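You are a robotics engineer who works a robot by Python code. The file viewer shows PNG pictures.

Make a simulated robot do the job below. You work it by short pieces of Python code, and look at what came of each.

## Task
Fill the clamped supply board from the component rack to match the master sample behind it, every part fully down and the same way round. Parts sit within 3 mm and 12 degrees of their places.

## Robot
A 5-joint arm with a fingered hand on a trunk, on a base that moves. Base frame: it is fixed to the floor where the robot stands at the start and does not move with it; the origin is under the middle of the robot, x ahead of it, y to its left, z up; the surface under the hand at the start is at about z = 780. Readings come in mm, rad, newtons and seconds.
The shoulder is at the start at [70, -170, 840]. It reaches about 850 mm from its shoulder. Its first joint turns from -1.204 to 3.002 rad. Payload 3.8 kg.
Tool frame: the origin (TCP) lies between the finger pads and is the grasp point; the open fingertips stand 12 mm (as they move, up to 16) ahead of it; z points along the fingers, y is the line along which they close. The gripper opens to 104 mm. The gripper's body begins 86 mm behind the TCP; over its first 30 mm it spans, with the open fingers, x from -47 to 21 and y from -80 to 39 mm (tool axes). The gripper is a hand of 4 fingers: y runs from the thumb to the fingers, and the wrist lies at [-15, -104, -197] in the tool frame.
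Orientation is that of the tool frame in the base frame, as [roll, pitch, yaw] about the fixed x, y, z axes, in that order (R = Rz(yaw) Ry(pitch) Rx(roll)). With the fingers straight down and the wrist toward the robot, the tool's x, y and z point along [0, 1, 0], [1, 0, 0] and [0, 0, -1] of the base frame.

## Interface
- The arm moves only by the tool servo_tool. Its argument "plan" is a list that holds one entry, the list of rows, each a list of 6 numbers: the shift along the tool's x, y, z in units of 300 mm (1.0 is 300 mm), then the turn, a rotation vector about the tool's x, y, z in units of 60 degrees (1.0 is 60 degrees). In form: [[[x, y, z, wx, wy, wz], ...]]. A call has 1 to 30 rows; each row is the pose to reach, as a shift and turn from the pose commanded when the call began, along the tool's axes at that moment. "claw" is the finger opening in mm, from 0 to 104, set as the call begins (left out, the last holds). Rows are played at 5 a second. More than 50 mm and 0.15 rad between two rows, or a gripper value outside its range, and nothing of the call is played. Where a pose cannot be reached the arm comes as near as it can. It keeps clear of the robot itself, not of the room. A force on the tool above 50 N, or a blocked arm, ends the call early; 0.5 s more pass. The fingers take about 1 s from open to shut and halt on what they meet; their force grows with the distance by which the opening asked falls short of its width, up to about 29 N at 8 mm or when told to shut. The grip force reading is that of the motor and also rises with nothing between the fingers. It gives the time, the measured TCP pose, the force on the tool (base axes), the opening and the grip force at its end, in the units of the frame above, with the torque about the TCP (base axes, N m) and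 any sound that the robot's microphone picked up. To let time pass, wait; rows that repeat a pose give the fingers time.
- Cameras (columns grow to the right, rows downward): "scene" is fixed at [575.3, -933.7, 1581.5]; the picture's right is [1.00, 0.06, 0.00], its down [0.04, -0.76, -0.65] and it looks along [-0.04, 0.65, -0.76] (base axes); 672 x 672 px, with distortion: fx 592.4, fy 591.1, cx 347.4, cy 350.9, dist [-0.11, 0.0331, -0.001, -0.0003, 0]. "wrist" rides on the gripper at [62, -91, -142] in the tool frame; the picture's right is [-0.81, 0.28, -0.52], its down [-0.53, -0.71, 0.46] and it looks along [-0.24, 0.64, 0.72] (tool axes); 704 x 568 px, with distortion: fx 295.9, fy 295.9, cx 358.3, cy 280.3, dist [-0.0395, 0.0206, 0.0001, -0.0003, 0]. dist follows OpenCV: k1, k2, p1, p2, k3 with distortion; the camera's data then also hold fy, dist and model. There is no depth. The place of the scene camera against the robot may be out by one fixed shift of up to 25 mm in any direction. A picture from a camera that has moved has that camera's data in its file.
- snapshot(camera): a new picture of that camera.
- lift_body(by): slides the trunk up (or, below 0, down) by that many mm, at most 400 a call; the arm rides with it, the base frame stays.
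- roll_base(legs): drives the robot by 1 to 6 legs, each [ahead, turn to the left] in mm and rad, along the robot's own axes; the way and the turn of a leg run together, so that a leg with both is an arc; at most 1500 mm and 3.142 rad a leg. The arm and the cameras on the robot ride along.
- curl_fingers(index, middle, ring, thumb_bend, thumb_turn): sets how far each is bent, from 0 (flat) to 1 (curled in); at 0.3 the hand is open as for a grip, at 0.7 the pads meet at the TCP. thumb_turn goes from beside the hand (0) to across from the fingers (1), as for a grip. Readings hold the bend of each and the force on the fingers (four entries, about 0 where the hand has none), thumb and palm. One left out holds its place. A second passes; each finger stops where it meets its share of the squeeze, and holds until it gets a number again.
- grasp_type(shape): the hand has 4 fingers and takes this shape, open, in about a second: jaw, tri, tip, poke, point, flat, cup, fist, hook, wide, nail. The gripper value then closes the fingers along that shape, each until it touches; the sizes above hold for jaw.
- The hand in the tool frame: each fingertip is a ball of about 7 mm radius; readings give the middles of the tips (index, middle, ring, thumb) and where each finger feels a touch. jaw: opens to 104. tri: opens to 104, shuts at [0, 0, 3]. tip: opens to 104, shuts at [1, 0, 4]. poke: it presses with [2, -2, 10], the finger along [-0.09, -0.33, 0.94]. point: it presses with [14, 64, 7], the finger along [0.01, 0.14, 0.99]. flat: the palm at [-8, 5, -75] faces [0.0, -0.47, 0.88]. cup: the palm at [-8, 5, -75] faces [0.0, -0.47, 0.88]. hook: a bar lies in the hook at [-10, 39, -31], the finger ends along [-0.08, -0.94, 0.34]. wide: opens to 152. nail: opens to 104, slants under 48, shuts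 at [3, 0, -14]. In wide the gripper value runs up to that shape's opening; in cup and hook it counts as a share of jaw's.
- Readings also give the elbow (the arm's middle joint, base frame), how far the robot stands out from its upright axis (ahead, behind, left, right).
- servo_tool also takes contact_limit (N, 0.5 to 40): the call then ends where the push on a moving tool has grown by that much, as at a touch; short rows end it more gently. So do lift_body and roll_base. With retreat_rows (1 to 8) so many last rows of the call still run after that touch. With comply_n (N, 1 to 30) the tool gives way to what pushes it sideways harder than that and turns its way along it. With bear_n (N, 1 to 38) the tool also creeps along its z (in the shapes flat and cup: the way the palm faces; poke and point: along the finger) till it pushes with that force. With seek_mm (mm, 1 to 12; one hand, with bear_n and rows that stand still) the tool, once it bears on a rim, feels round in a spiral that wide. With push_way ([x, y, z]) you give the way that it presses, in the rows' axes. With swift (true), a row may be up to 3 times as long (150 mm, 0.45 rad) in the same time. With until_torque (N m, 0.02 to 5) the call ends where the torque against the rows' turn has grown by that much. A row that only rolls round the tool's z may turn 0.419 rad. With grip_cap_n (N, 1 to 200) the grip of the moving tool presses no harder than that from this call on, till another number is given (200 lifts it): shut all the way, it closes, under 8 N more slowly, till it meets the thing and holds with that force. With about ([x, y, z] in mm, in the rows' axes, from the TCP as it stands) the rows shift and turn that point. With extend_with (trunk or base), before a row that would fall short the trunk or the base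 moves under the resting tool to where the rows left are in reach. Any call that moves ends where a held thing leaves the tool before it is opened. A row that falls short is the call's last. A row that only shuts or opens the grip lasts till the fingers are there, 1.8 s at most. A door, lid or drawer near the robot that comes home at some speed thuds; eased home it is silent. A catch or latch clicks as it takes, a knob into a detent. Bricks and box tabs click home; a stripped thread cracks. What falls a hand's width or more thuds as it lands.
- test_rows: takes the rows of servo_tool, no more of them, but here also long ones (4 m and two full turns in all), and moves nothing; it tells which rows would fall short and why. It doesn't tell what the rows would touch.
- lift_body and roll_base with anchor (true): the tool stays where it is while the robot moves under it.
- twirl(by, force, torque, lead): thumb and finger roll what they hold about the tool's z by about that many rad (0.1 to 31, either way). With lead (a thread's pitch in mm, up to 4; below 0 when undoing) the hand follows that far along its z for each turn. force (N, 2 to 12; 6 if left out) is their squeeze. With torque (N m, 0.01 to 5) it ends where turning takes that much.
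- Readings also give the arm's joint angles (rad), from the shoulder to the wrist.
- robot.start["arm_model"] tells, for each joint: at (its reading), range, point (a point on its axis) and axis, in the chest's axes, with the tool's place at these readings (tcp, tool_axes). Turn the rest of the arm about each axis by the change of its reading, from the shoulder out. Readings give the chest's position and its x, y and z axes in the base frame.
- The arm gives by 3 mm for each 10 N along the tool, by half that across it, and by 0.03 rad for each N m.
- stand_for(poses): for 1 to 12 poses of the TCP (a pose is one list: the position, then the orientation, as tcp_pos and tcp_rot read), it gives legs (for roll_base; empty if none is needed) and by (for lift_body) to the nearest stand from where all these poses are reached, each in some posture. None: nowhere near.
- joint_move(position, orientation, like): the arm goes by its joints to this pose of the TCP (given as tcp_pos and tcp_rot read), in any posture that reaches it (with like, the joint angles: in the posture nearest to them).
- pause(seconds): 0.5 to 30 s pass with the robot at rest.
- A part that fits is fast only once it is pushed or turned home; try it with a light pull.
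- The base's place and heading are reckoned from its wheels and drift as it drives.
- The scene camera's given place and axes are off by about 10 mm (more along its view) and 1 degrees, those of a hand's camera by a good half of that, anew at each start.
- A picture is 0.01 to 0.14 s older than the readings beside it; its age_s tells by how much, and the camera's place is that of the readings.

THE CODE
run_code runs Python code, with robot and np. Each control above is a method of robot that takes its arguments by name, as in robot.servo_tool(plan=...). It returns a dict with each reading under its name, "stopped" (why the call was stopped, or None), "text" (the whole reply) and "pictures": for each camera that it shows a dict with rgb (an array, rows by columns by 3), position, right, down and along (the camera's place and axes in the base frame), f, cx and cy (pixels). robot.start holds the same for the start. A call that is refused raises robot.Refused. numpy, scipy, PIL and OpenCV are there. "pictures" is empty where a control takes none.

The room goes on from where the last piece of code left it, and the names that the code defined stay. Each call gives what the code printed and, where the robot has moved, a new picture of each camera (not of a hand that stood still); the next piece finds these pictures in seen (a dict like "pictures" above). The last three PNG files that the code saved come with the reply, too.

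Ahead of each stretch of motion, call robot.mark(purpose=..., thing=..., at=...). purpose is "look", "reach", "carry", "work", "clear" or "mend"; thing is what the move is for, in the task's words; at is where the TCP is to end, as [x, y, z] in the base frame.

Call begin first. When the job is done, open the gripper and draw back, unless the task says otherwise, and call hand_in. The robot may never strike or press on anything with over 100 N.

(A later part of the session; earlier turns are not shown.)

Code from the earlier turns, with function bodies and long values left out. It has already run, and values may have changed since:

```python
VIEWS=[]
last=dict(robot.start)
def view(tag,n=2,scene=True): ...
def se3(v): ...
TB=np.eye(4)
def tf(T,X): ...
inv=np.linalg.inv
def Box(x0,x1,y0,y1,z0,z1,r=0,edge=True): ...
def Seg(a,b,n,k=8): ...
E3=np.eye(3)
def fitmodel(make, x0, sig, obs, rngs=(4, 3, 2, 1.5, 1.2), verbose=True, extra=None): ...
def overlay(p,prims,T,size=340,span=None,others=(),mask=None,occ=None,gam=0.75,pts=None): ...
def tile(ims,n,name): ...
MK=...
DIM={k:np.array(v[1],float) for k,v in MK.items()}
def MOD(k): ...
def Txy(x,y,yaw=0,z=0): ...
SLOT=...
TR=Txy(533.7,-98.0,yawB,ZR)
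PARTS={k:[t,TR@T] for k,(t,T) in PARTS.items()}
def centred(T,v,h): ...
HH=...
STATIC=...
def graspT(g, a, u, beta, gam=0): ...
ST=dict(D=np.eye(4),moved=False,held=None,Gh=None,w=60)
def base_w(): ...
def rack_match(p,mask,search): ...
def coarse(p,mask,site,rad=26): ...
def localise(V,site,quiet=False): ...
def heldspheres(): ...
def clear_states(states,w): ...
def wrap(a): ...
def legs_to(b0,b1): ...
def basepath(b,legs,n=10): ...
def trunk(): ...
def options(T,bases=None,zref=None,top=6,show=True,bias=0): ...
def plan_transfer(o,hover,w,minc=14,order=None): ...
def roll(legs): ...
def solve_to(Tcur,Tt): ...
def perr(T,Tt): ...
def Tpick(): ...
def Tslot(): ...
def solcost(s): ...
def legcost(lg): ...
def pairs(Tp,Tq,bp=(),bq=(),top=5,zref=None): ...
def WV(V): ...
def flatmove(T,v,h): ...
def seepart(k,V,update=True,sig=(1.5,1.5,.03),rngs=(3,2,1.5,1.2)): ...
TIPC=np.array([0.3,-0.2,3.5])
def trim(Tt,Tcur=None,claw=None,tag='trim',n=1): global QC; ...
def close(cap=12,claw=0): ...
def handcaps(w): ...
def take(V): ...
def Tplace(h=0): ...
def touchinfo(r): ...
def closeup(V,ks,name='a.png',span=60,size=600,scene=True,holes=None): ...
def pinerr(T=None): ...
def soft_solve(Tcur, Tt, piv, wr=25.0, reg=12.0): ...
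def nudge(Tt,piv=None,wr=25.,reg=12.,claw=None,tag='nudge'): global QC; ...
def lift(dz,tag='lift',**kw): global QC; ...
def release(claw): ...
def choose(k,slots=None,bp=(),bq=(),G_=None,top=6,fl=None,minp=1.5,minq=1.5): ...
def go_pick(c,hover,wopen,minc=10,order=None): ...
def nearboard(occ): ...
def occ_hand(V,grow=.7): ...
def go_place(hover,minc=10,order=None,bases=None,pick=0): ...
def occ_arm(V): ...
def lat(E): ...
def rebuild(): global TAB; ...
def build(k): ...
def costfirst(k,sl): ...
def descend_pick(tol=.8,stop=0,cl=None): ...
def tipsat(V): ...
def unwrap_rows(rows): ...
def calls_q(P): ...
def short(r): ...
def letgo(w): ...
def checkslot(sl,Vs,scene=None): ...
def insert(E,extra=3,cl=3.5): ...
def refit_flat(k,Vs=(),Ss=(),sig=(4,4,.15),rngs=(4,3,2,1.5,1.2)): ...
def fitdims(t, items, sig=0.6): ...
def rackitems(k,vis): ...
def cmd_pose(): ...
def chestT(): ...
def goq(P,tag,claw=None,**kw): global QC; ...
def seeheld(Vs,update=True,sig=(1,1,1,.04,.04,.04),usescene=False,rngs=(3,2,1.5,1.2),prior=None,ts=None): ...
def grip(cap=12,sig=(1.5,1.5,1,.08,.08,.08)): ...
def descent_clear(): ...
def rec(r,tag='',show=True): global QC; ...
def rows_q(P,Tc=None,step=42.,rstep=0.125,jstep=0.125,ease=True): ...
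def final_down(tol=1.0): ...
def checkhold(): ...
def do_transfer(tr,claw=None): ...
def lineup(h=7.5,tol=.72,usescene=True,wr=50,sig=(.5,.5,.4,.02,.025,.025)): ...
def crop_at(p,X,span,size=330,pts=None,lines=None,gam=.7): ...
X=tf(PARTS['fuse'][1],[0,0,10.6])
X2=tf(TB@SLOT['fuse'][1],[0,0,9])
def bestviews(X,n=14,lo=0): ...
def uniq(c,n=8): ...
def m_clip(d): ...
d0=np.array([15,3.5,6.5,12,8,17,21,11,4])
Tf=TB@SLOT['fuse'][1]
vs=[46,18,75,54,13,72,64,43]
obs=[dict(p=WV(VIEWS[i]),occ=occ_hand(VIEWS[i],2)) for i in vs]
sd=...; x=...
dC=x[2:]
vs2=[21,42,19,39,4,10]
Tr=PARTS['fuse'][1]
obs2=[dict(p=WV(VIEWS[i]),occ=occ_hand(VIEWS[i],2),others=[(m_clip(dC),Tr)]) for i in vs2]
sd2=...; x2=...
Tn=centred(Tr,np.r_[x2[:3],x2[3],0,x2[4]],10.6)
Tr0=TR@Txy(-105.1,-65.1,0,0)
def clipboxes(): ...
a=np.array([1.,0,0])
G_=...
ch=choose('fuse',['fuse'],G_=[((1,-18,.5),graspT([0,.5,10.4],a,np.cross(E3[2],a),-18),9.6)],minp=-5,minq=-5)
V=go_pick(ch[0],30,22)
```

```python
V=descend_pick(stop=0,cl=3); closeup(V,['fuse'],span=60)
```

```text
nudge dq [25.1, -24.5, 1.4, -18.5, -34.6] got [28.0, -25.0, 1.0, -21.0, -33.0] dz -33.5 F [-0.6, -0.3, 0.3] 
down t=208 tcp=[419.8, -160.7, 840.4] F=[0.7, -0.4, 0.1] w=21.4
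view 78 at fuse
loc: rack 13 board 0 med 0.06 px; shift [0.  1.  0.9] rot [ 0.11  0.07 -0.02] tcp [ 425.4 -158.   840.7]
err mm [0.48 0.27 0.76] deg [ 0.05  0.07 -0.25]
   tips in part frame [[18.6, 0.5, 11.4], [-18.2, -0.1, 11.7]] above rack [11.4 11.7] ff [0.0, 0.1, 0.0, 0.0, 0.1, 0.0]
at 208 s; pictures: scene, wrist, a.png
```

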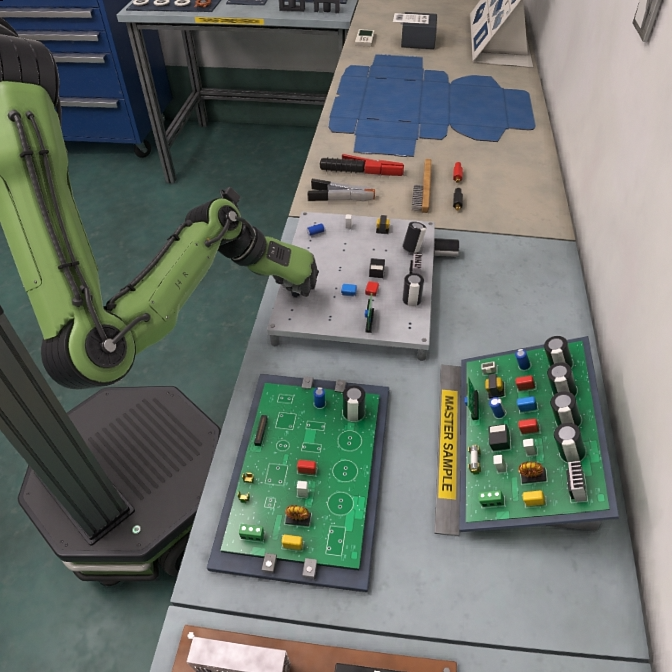

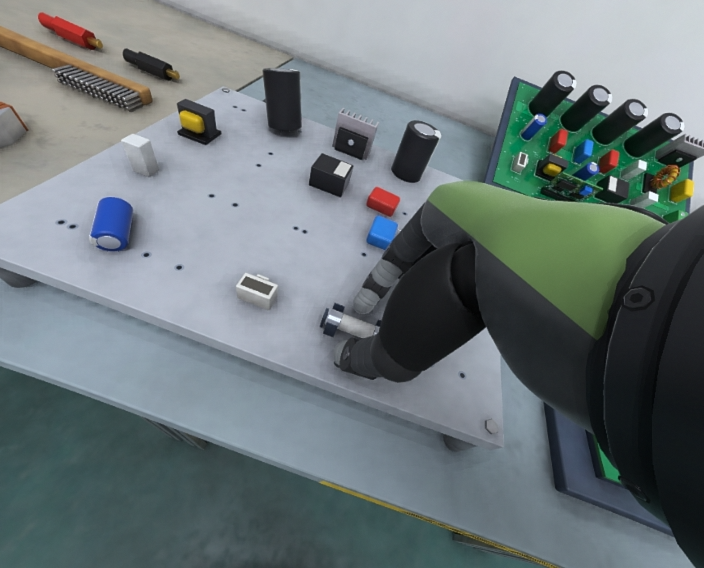

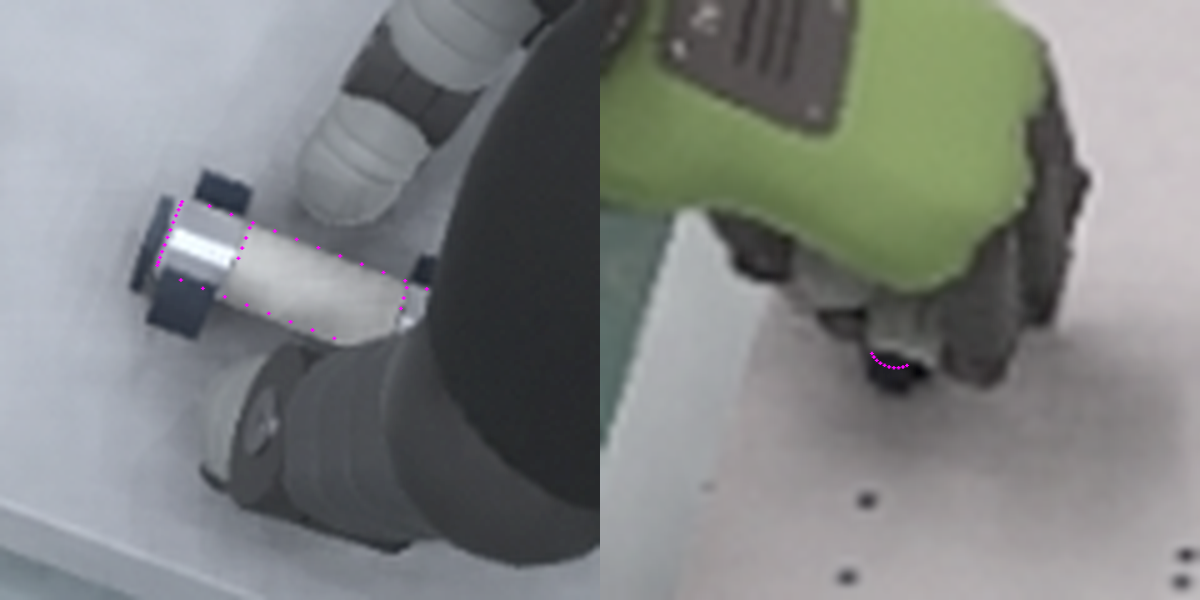

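```python
V=grip(12,sig=(1.5,1.,1,.05,.001,.05)); closeup(V,['fuse'],span=60); print(last['touch'])
```

```text
close t=209 tcp=[420.0, -160.9, 840.3] F=[-0.5, -0.8, -0.3] w=6.0 EX {'mean force': [0.3, -0.14, 0.19]}
   tips [3.0, 8.9, 4.1] [0.4, -9.8, 3.5] ff [10.2, 0.0, 0.1, 0.0, 10.2, 0.0] bend [0.68, 0.97, 0.99, 0.68, 1.0]
view 79 grip fuse
   n [24, 0] med px 0.13 inl 0.79
   in hand moved [0.59 0.16 0.32] [-0.5  0.   1.3] sd [0.23 0.46 0.69] [2.7 0.1 1.4] gap [ 0.15 -0.25]
   tips in part frame [[9.6, 3.0, 11.4], [-9.1, -0.0, 11.2]] above rack [11.3 11.1] ff [10.2, 0.0, 0.1, 0.0, 10.2, 0.0]
[[3.0, 5.3, 4.5], None, None, [1.0, -4.8, 4.4]]
at 209 s; pictures: scene, wrist, a.png
```

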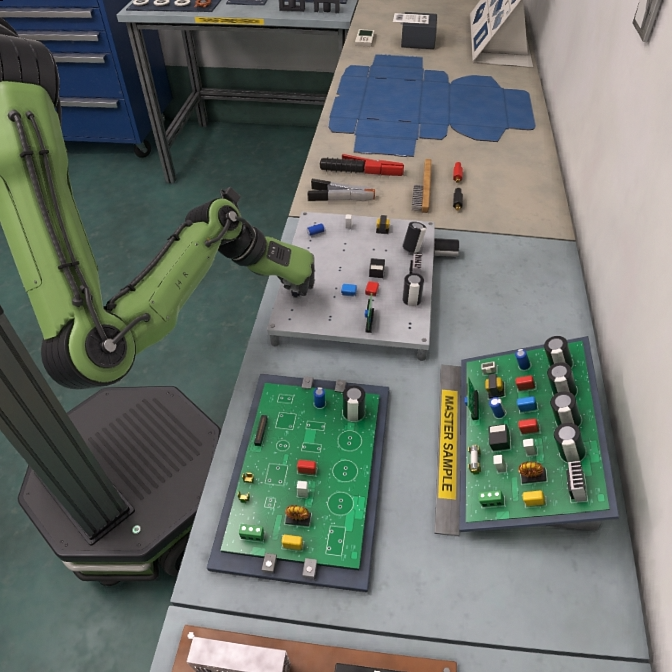

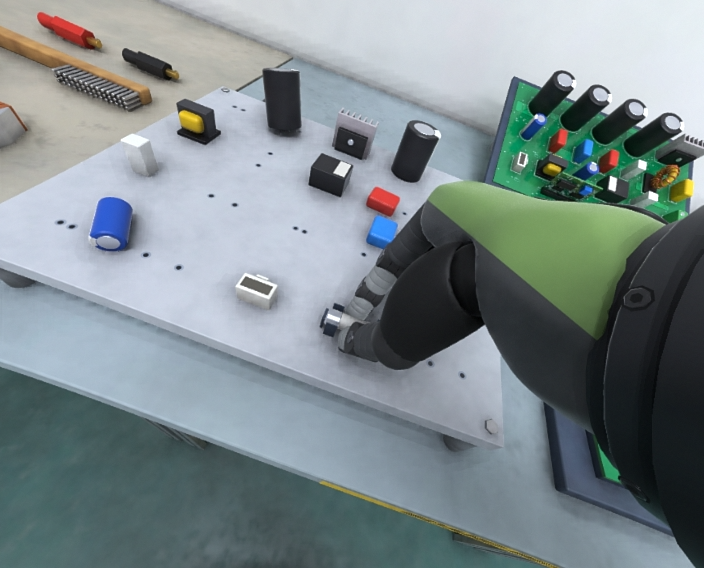

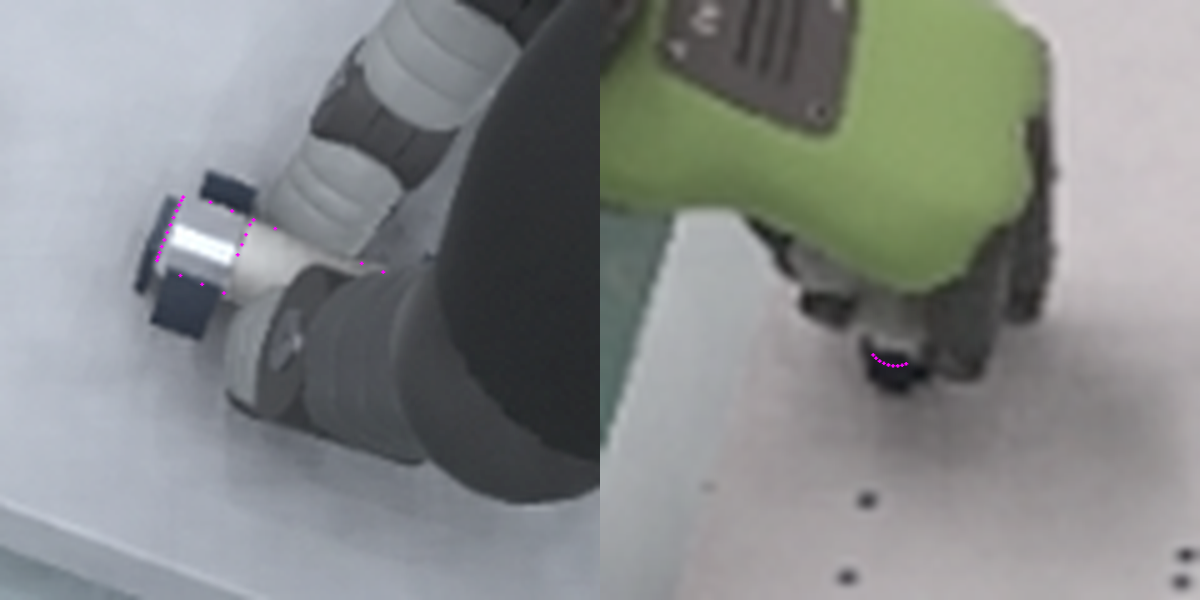

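```python
V=go_place(30); seeheld([V],True,usescene=True,sig=(1.,1.,1.,.1,.001,.12),rngs=(4,3,2,1.5,1.2)); E=pinerr(); closeup(V,['fuse'],span=60); print(last['fingertips'],last['touch'])
```

```text
0 c4.7 base [ -67. -236.] h18 q [-0.87  1.36  1.75 -0.15  1.83] z1281 dq0.053 dz11 [[0.0, -0.57]]
1 c5.0 base [ -67. -236.] h15 q [-0.87  1.46  1.81 -0.18  1.89] z1257 dq0.052 dz11 [[0.0, -0.62]]
transfer: trunk +33 to 1311, hover 30, order ba, clear (17.7, 'bclips', 37) rows 10 max tcp z 873
lift t=210 tcp=[419.3, -160.7, 873.1] F=[-0.2, 0.4, 0.3] w=5.1
roll t=212 tcp=[382.1, -428.5, 873.0] F=[-0.5, -0.1, 0.3] w=5.2
arm t=215 tcp=[397.1, -543.2, 843.7] F=[0.5, -1.2, -0.1] w=5.2
view 80 hover slot fuse
loc: rack 3 board 122 med 0.12 px; shift [-4.  -8.   0.4] rot [ 0.02  0.12 -0.83] tcp [ 404.  -548.2  845.5]
   n [24, 0] med px 0.34 inl 0.71
   in hand moved [ 0.28  0.13 -0.13] [ 1.1  0.  -4.7] sd [0.23 0.45 0.68] [5.5 0.1 2.1] gap [0.2  0.46]
   pins off (slot frame) [[6.19, 5.25, 31.04], [3.87, 5.16, 31.11]] tilt/yaw [ 0.1 -0.5  4.7]
[[3.0, 8.9, 4.1], [-8.2, -2.7, -58.0], [-24.7, -4.9, -64.7], [1.8, -10.4, 2.9]] [[2.3, 4.9, 5.2], None, None, [1.7, -5.1, 4.1]]
at 215 s; pictures: scene, wrist, a.png
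```

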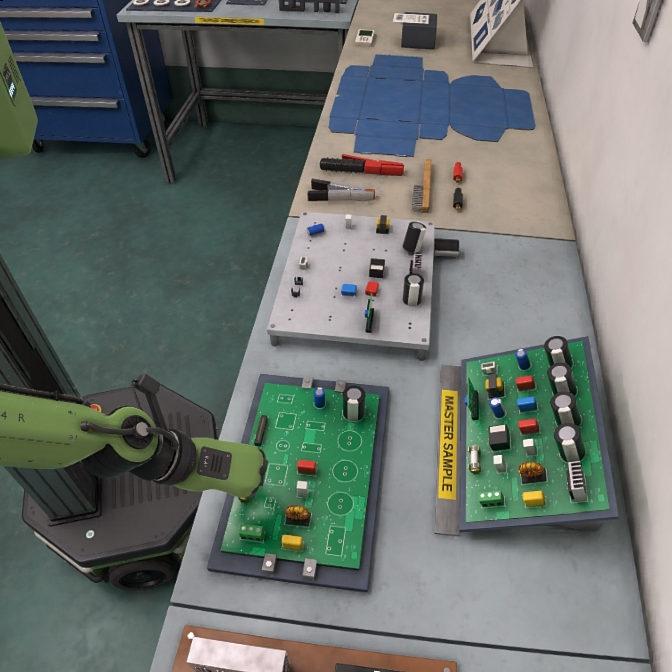

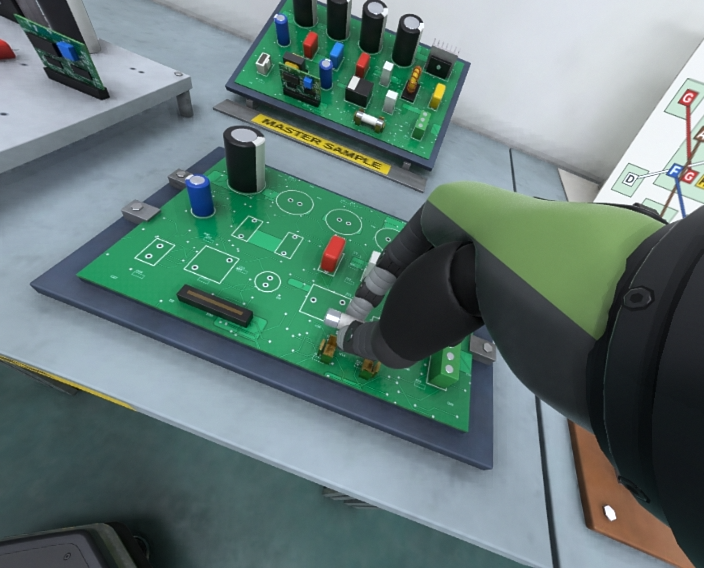

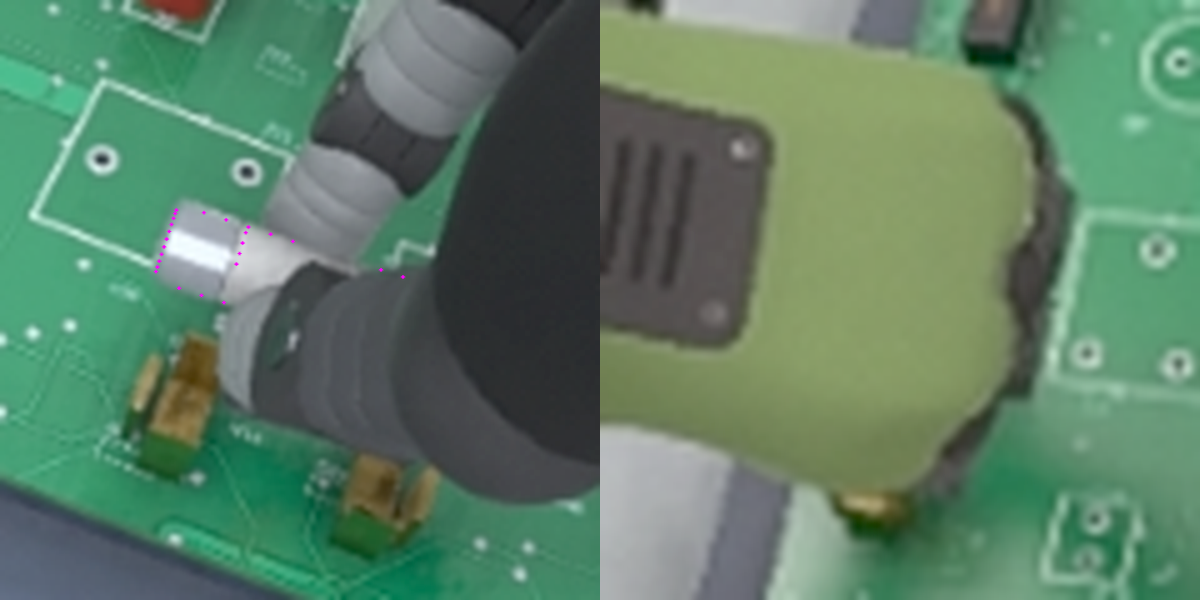

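```python
_fm=MOD('fuse')
def m_fuse(d):
    R,Rc,L,yc=d; z=10.64; c=lambda y,Rr,l,r:dict(t='cyl',c=np.array([0,y,z]),ax=1,R=Rr,L=l,r=r,edge=True)
    return [c(0,R,yc+.5,0),c((L+yc)/2,Rc,(L-yc)/2,.3),c(-(L+yc)/2,Rc,(L-yc)/2,.3)]
Tr=TR@Txy(-105.45,-65.35,0,0)
obs2=[dict(p=WV(VIEWS[i]),occ=occ_hand(VIEWS[i],2),others=[(m_clip(dC),Tr0)]) for i in vs2+[77,78]]
x2,sd2,_=fitmodel(lambda x:(m_fuse(x[5:]),[centred(Tr,np.r_[x[:3],x[3],0,x[4]],10.6)]*len(obs2)),np.r_[np.zeros(5),4.9,5.15,19,10],(1.,1.,1.,.01,.03,.3,.3,.5,.5),obs2,(2,1.5,1.2,1.2)); print(x2,sd2)
dF=x2[5:]
```

```text
(c, ax, R, L, r=0, edge=True)
   n [124, 81, 125, 87, 131, 111, 37, 56] med px 0.19 inl 0.88
[-0.11 -0.01 -0.45  0.    0.    4.93  5.17 19.32 10.04] [0.02 0.04 0.06 0.   0.   0.03 0.03 0.06 0.04]
at 215 s; pictures: none, as the robot has not moved
```

```python
def m_fuse(d):
    R,Rc,L,yc=d; z=10.2; c=lambda y,Rr,l,r:dict(t='cyl',c=np.array([0,y,z]),ax=1,R=Rr,L=l,r=r,edge=True)
    return [c(0,R,yc+.5,0),c((L+yc)/2,Rc,(L-yc)/2,.3),c(-(L+yc)/2,Rc,(L-yc)/2,.3)]
MK['fuse']=(m_fuse,)+tuple(MK['fuse'][1:]); DIM['fuse']=np.array([4.95,5.17,19.25,10.0]); HH['fuse']=10.2
G00=inv(TR@Txy(-105.55,-65.35,0,0))@VIEWS[79]['T']
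C_=Txy(*TIPC[:2],0,TIPC[2]); pri=inv(C_@se3(np.array([0.3,0,0,0,0,np.radians(-3.5)]))@inv(C_)@inv(G00))
seeheld([V],True,usescene=False,sig=(.8,.8,.6,.05,.001,.04),rngs=(2,1.5,1.2),prior=pri); E=pinerr(); closeup(V,['fuse'],span=40,scene=False)
print(descent_clear())
```

```text
n [51] med px 0.19 inl 0.80
   in hand moved [ 0.45  0.13 -0.01] [-1.2  0.   2.6] sd [0.18 0.34 0.47] [2.7 0.1 1.1] gap [0.17 0.23]
   pins off (slot frame) [[5.29, 5.05, 31.19], [4.42, 5.04, 31.23]] tilt/yaw [ 0.1 -1.5  1.8]
   descent clearance {'bclips': 3.7}
3.7149765666754213
at 215 s; pictures: a.png
```

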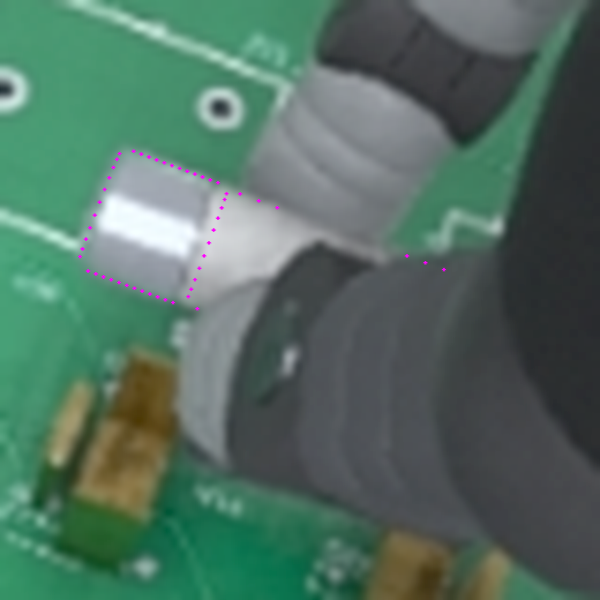

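```python
V,E=lineup(h=13,sig=(.4,.4,.3,.02,.001,.02)); closeup(V,['fuse'],span=40,scene=False)
```

```text
descent clearance {'bclips': 3.7}
nudge dq [-15.9, 3.2, -1.4, -12.8, 30.3] got [-21.0, 11.0, -2.0, -8.0, 37.0] dz -14.3 F [-0.1, 0.0, 0.7] 
down t=217 tcp=[392.8, -548.8, 826.0] F=[0.0, -0.5, -0.4] w=5.2
view 81 over fuse
loc: rack 2 board 134 med 0.10 px; shift [-0.9  0.8  0.7] rot [ 0.06 -0.03 -0.02] tcp [ 399.  -553.7  827.1]
   n [51, 0] med px 0.17 inl 0.75
   in hand moved [ 0.21 -0.    0.05] [-0.1 -0.   0.1] sd [0.13 0.21 0.26] [1.1 0.1 0.8] gap [0.16 0.23]
   pins off (slot frame) [[0.05, -0.52, 12.9], [0.0, -0.52, 12.86]] tilt/yaw [-0.1  0.   0.1]
at 217 s; pictures: scene, wrist, a.png
```

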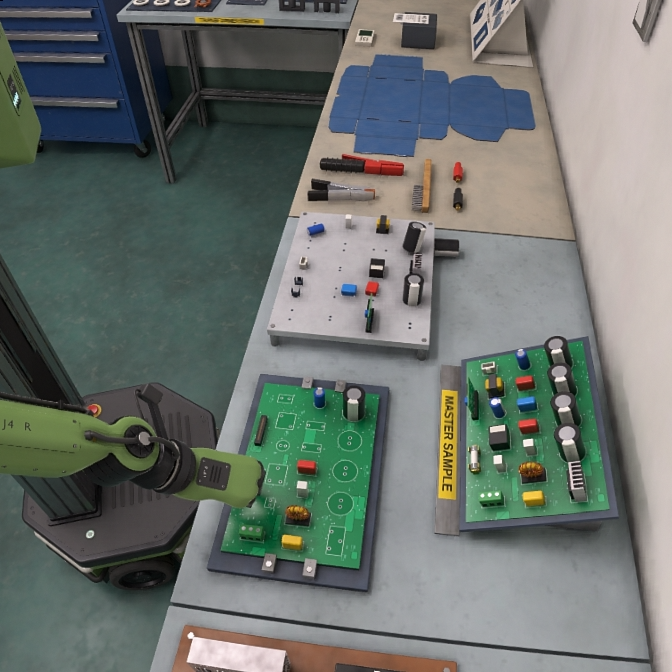

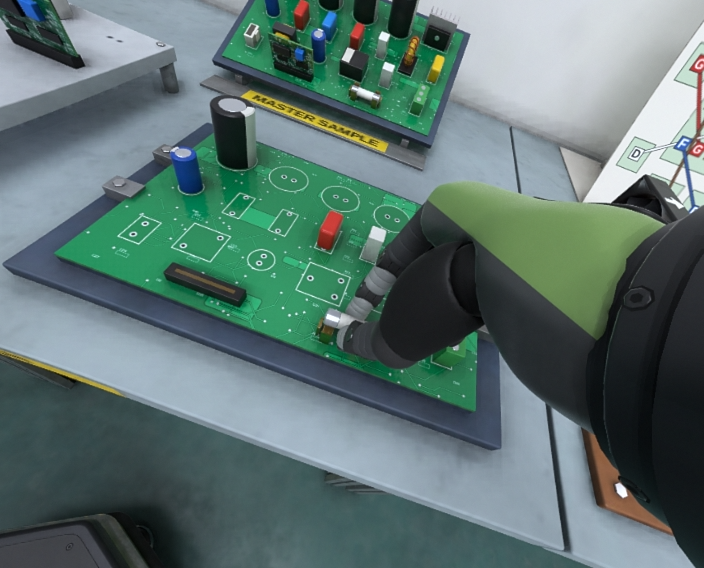

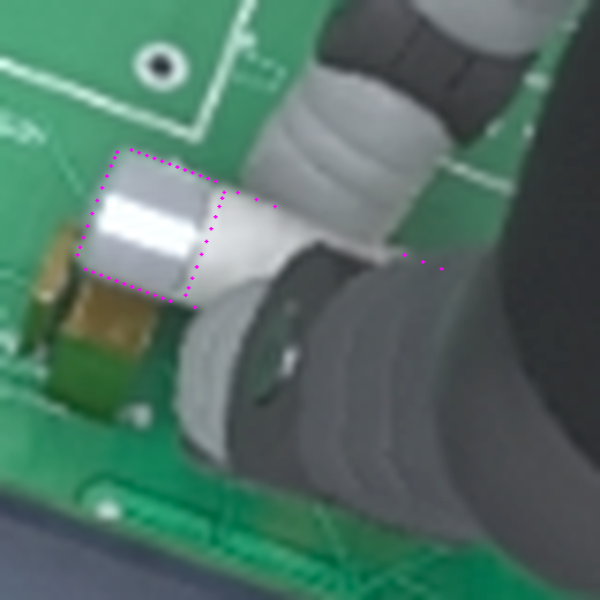

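```python
V,E=insert(E,extra=3,cl=8); closeup(V,['fuse'],span=40,scene=False); print(last['text'][-900:])
```

```text
insert t=218 tcp=[393.6, -549.3, 815.3] F=[-0.9, -0.2, -1.4] w=5.9 STOPPED: the force on the tool changed by as much as was asked; the commanded p
view 82 in fuse
   pins off (slot frame) [[0.46, -0.26, 0.76], [0.41, -0.26, 0.73]] tilt/yaw [-0.1  0.   0.1]
   n [48, 0] med px 0.21 inl 0.79
   in hand moved [ 0.26  0.28 -0.8 ] [-0.   0.2  0.2] sd [0.22 0.43 0.65] [2.2 1.8 1.4] gap [-0.16  1.09]
time_s: 218.2
tcp_pos: [393.6, -549.3, 815.3]
tcp_rot: [-3.113, -0.314, 1.5]
contact_force: [-0.9, -0.2, -1.4]
ft_torque: [0.0, 0.02, 0.01]
gripper_width: 5.9
grip_force: 11.8
shape: tip
bend: [0.69, 1.0, 1.0, 0.68, 1.0]
finger forces: [10.9, 0.1, 0.0, 0.1, 11.6, 0.0]
fingertips: [[3.0, 8.9, 4.1], [-8.2, -2.7, -58.0], [-24.7, -4.9, -64.7], [3.0, -11.0, 2.4]]
touch: [[3.0, 5.1, 2.3], -, -, [3.0, -6.3, 3.0]]
joint angles: [-0.89, 1.372, 0.0, 1.754, 0.0, -0.169, 1.866]
elbow: [119.9, -694.1, 1218.5]
trunk travel left (down, up): [-736.0, 204.0]
robot x, y, heading: [-65.9, -231.0, 0.316]
stands out: [375.0, 272.0, 309.0, 566.0]
chest position: [-68.1, -230.2, 1283.0]
chest axes: [[0.9502, 0.3117, 0.0], [-0.3117, 0.9502, 0.0003], [0.0001, -0.0003, 1.0]]
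stopped: the force on the tool changed by as much as was asked; the commanded pose is now the measured one
at 218 s; pictures: scene, wrist, a.png
```

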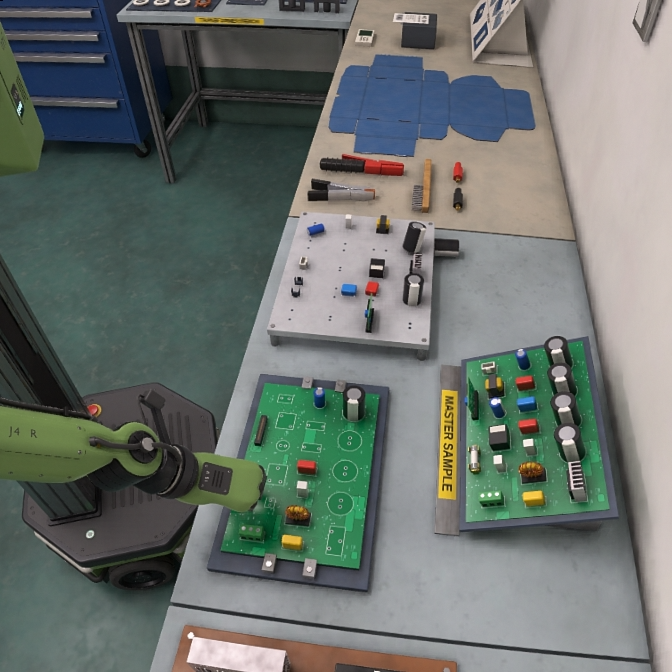

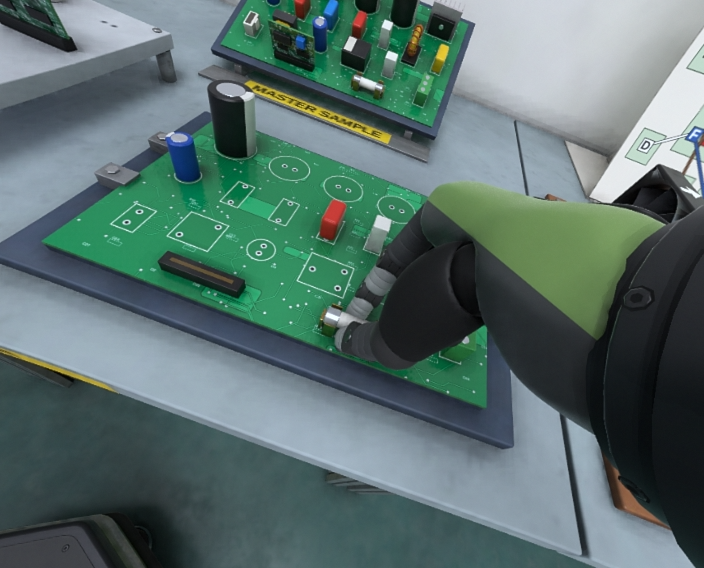

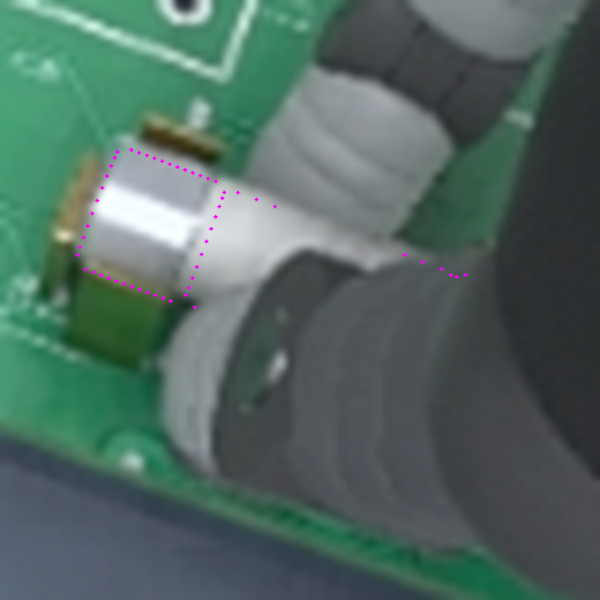

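```python
print(V['T'][:3,3], VIEWS[81]['T'][:3,3], [k for k in last if 'sound' in k or 'heard' in k])
Ts_=Tslot(); p=WV(V); print('cam in slot',tf(inv(Ts_),p['position']))
oth=[(m_clip(dC),Ts_)]
for x0 in(-.7,0,.7):
    obs=[dict(p=p,occ=occ_hand(V),others=oth)]
    x,sd,sc=fitmodel(lambda x:(MOD('fuse'),[centred(Ts_@Txy(x0,0,0,1),np.r_[0,x[0],x[1],x[2],0,x[3]],10.2)]),np.zeros(4),(1,2,.02,.015),obs,(3,2,1.5,1.2),False); print(x0,'y %.2f h %.2f'%(x[0],x[1]+1),np.degrees(x[2:]),sd[:2],sc)
tile([overlay(p,MOD('fuse')+m_clip(dC),Ts_,600,span=40),crop_at(p,tf(Ts_,[0,0,8]),40,600),crop_at(WV(VIEWS[79]),tf(Tr0,[0,0,8]),40,600),overlay(WV(VIEWS[79]),MOD('fuse')+m_clip(dC),Tr0,600,span=40)],2,'a.png')
```

```text
[ 399.38 -553.46  814.98] [ 398.95 -553.69  827.12] []
cam in slot [-89.93  12.49 169.88]
-0.7 y 0.63 h 3.50 [ 0.77 -0.74] [0.11 0.26] 30.450974493732407
0 y 0.69 h 2.77 [ 0.11 -0.2 ] [0.11 0.25] 29.681723559670225
0.7 y 0.70 h 1.77 [-0.07 -0.01] [0.12 0.23] 28.84390469298619
at 218 s; pictures: a.png
```

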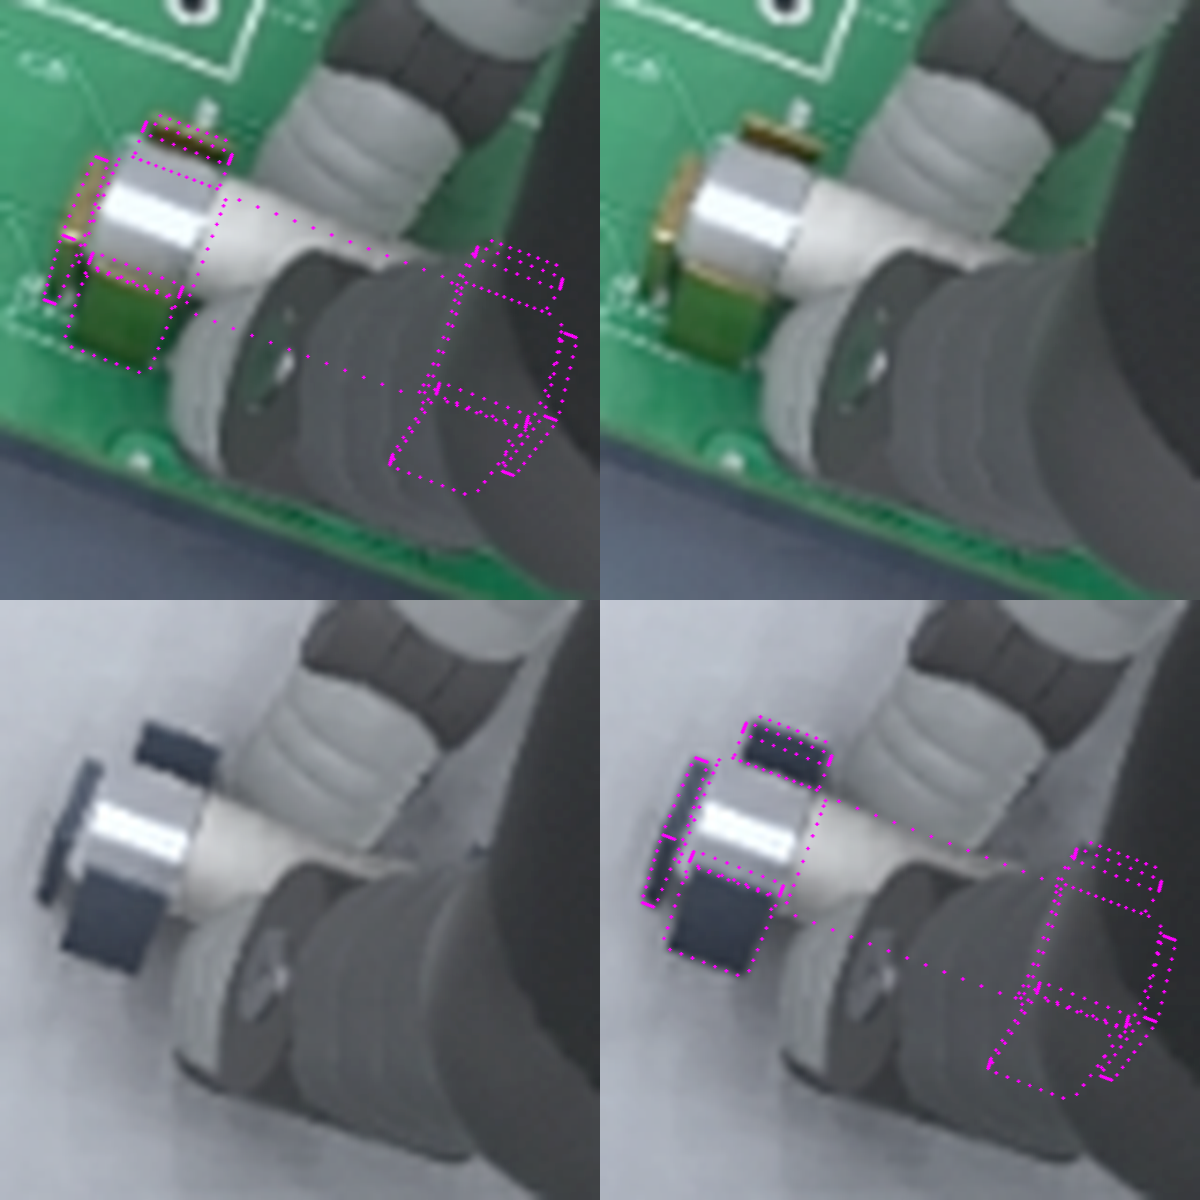

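```python
robot.mark(purpose='work',thing='fuse',at=Tplace(9)[:3,3].round().tolist())
release(12); V=view('fuse resting'); localise(V,'board',True); checkslot('fuse',[V],[V])
lift(13,'up'); r=rec(robot.servo_tool(plan=[[[0]*6]],claw=0,grip_cap_n=25),'shut'); V=view('over fuse top'); localise(V,'board',True); tipsat(V)
tile([crop_at(WV(VIEWS[i]),tf(Ts_,[0,0,8]),40,600) for i in(-2,-1)],2,'a.png')
```

```text
open t=219 tcp=[394.4, -548.3, 815.2] F=[-0.3, 0.7, -0.2] w=10.8 EX {'mean force': [-0.63, 0.31, -1.07]}
view 83 fuse resting
fuse vs master place: mm [ 1.7  0.3 -0. ] deg [ 0.2 -0.3  0.2] sd [0.6 0.1 1. ]
up t=220 tcp=[393.6, -550.1, 828.3] F=[-0.7, -0.3, 0.3] w=11.8
shut t=221 tcp=[392.7, -549.4, 829.1] F=[0.2, -0.6, -1.0] w=0.0 EX {'mean force': [0.04, 0.14, -0.38]}
view 84 over fuse top
   tips in part frame [[3.9, 1.0, 24.8], [-4.8, -1.0, 25.3]] above rack [-1.3 -0.8] ff [0.1, 0.0, 0.0, 0.0, 0.1, 0.0]
at 221 s; pictures: scene, wrist, a.png
```

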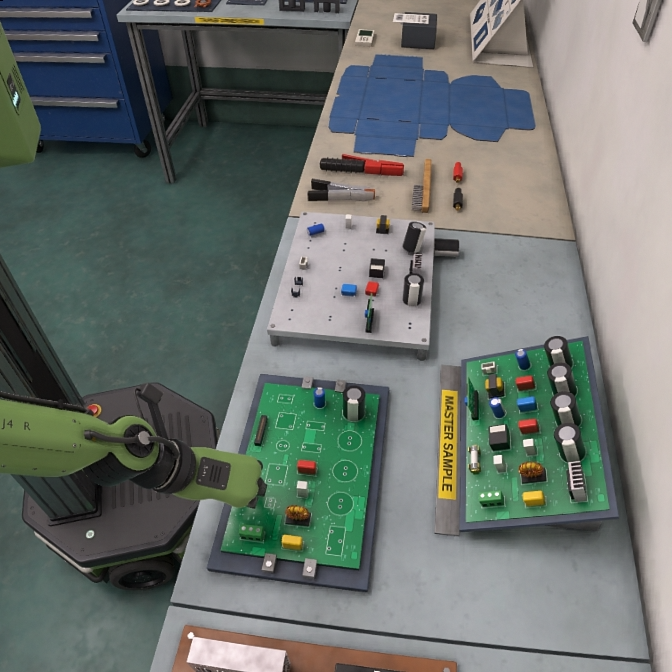

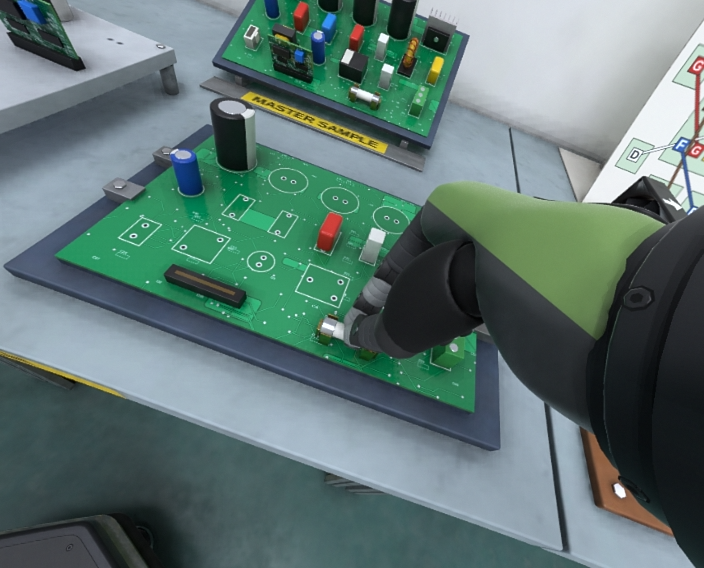

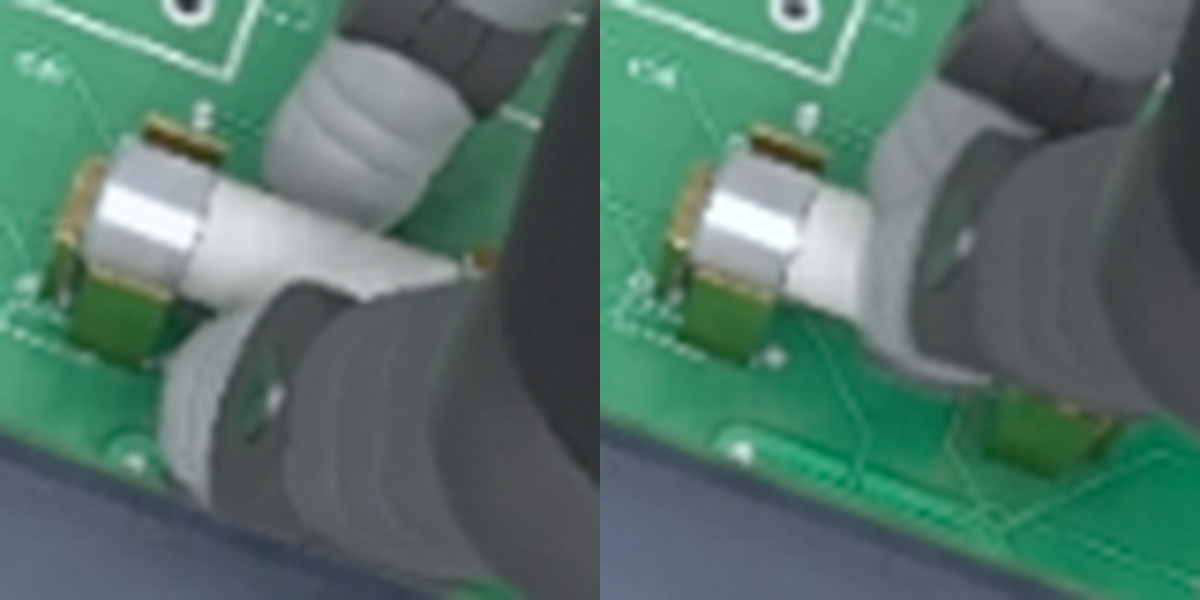

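```python
r=lift(-12,'press',contact_limit=20); V=view('fuse pressed'); localise(V,'board',True); tipsat(V); print({k:v for k,v in r.items() if k in('sound','heard','sounds')}, r['text'][-300:])
tile([crop_at(WV(VIEWS[i]),tf(Ts_,[0,0,8]),40,600) for i in(-2,-1)],2,'a.png')
```

```text
press t=222 tcp=[394.5, -548.0, 822.5] F=[-3.7, -0.6, 7.5] w=0.0 STOPPED: the force on the tool changed by as much as was asked; the commanded p EX {'heard': 'snap'}
view 85 fuse pressed
   tips in part frame [[2.9, 3.2, 21.0], [-1.2, -4.1, 19.9]] above rack [-5.1 -6.2] ff [0.0, 0.1, 0.0, 0.0, 0.0, 0.0]
{'heard': 'snap'} 0, 0.314]
stands out: [378.0, 272.0, 309.0, 565.0]
chest position: [-70.7, -229.2, 1289.1]
chest axes: [[0.9503, 0.3115, 0.0015], [-0.3115, 0.9503, -0.0007], [-0.0017, 0.0002, 1.0]]
heard: snap
stopped: the force on the tool changed by as much as was asked; the commanded pose is now the measured one
at 222 s; pictures: scene, wrist, a.png
```

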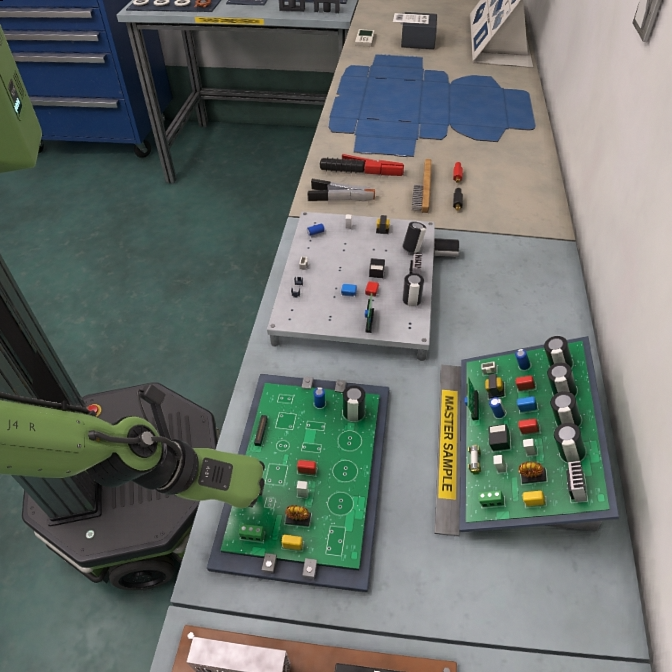

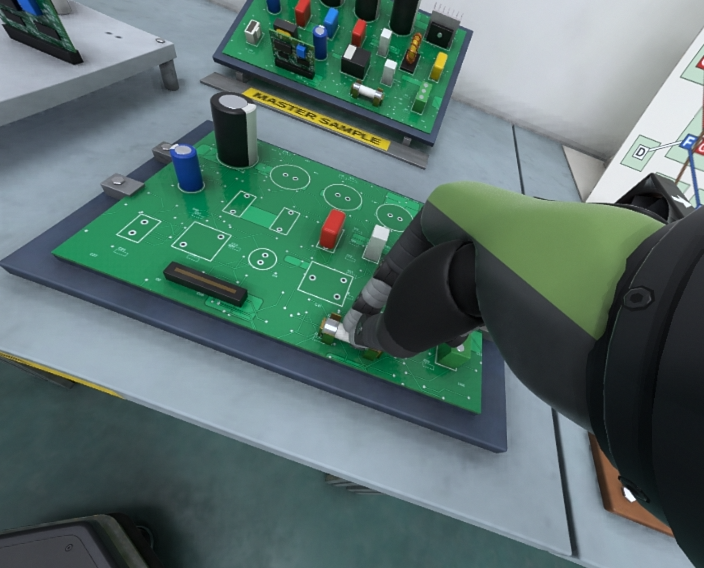

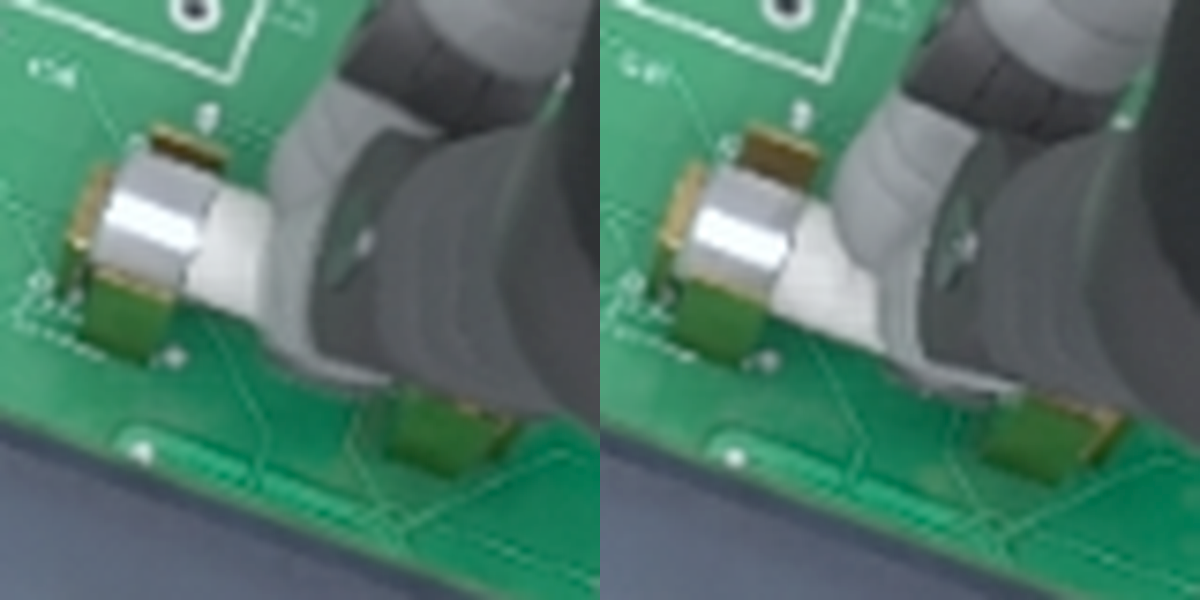

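```python
checkslot('fuse',[V],[V])
for x0 in(-.5,0,.5):
    obs=[dict(p=WV(V),occ=occ_hand(V),others=oth)]
    x,sd,sc=fitmodel(lambda x:(MOD('fuse'),[centred(Ts_@Txy(x0,0,0,0),np.r_[0,x[0],x[1],x[2],0,x[3]],10.2)]),np.zeros(4),(1,2,.02,.015),obs,(3,2,1.5,1.2),False); print(x0,'y %.2f h %.2f'%(x[0],x[1]),np.degrees(x[2:]),sd[:2],sc)
print(base_w())
ch=choose('relay',['relay'],top=8)
```

```text
fuse vs master place: mm [ 0.6  0.1 -2.3] deg [-0.3 -0.1 -2.4] sd [0.8 0.1 1.4]
-0.5 y 0.06 h 0.25 [ 0.26 -0.3 ] [0.15 0.43] 22.157210149835898
0 y 0.24 h -0.56 [ 0.08 -0.21] [0.15 0.43] 19.393962217957238
0.5 y 0.35 h -1.34 [-0.09 -0.11] [0.15 0.43] 19.38697345470562
[ -58.83 -234.32    0.31]
0 c15.3 (1, -1, 0) relay f0 clr redB 6.0 / pcb 19.4 | [ -59. -234.] h69 [-0.94  1.59  1.41  0.35  1.34] z1283 -> [ -59. -234.] h24 [-0.05  0.58  1.61 -1.85  1.99] z1329
1 c15.9 (1, -1, -20) relay f0 clr redB 6.0 / fuse 15.2 | [ -59. -234.] h84 [-0.98  1.35  0.89  1.    1.51] z1282 -> [ -59. -234.] h27 [-0.34  0.73  1.91 -1.72  2.42] z1291
2 c17.1 (1, 1, 15) relay f0 clr redB 7.7 / pcb 18.5 | [ -59. -234.] h63 [ 0.79  0.55  0.35 -1.82  2.11] z1336 -> [ -59. -234.] h39 [-1.05  1.27  1.31  0.58  0.43] z1334
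at 222 s; pictures: none, as the robot has not moved
```

```python
robot.mark(purpose='clear',thing='fuse',at=(ST['T'][:3,3]+[0,0,45]).round().tolist())
V=go_pick(ch[0],32,40); checkslot('fuse',[V],[V]); seepart('relay',V,False); seepart('redB',V,False); closeup(V,['relay','redB'],span=70); print(last['fingertips'])
```

```text
transfer: trunk +36 to 1325, hover 42, order ab, clear (13.0, 'card', 39) rows 8 max tcp z 886
lift t=223 tcp=[395.3, -549.0, 856.1] F=[0.0, -1.0, 0.2] w=0.0
arm t=226 tcp=[431.5, -633.1, 886.0] F=[0.9, -0.1, -0.1] w=41.1
roll t=228 tcp=[563.5, -110.7, 885.7] F=[1.0, 0.3, -1.1] w=41.1
view 86 hover relay
loc: rack 13 board 0 med 0.05 px; shift [-3.8 15.  -0.1] rot [-0.   -0.    1.24] tcp [ 565.9 -100.8  886.3]
err mm [-2.95 -1.06 41.96] deg [-0.14 -0.02 -0.11]
fuse vs master place: mm [0.4 0.5 0.5] deg [-0.3 -0.1 -4.8] sd [0.4 0.8 1.6]
relay seen off by [-0.03 -0.01] -0.4 deg sd [0.09 0.1 ]
redB seen off by [-0.1   0.19] -0.5 deg sd [0.12 0.1 ]
[[0.3, 26.8, 4.0], [-8.0, -4.5, -47.4], [-24.9, -7.5, -56.1], [0.1, -28.4, 2.9]]
at 228 s; pictures: scene, wrist, a.png
```

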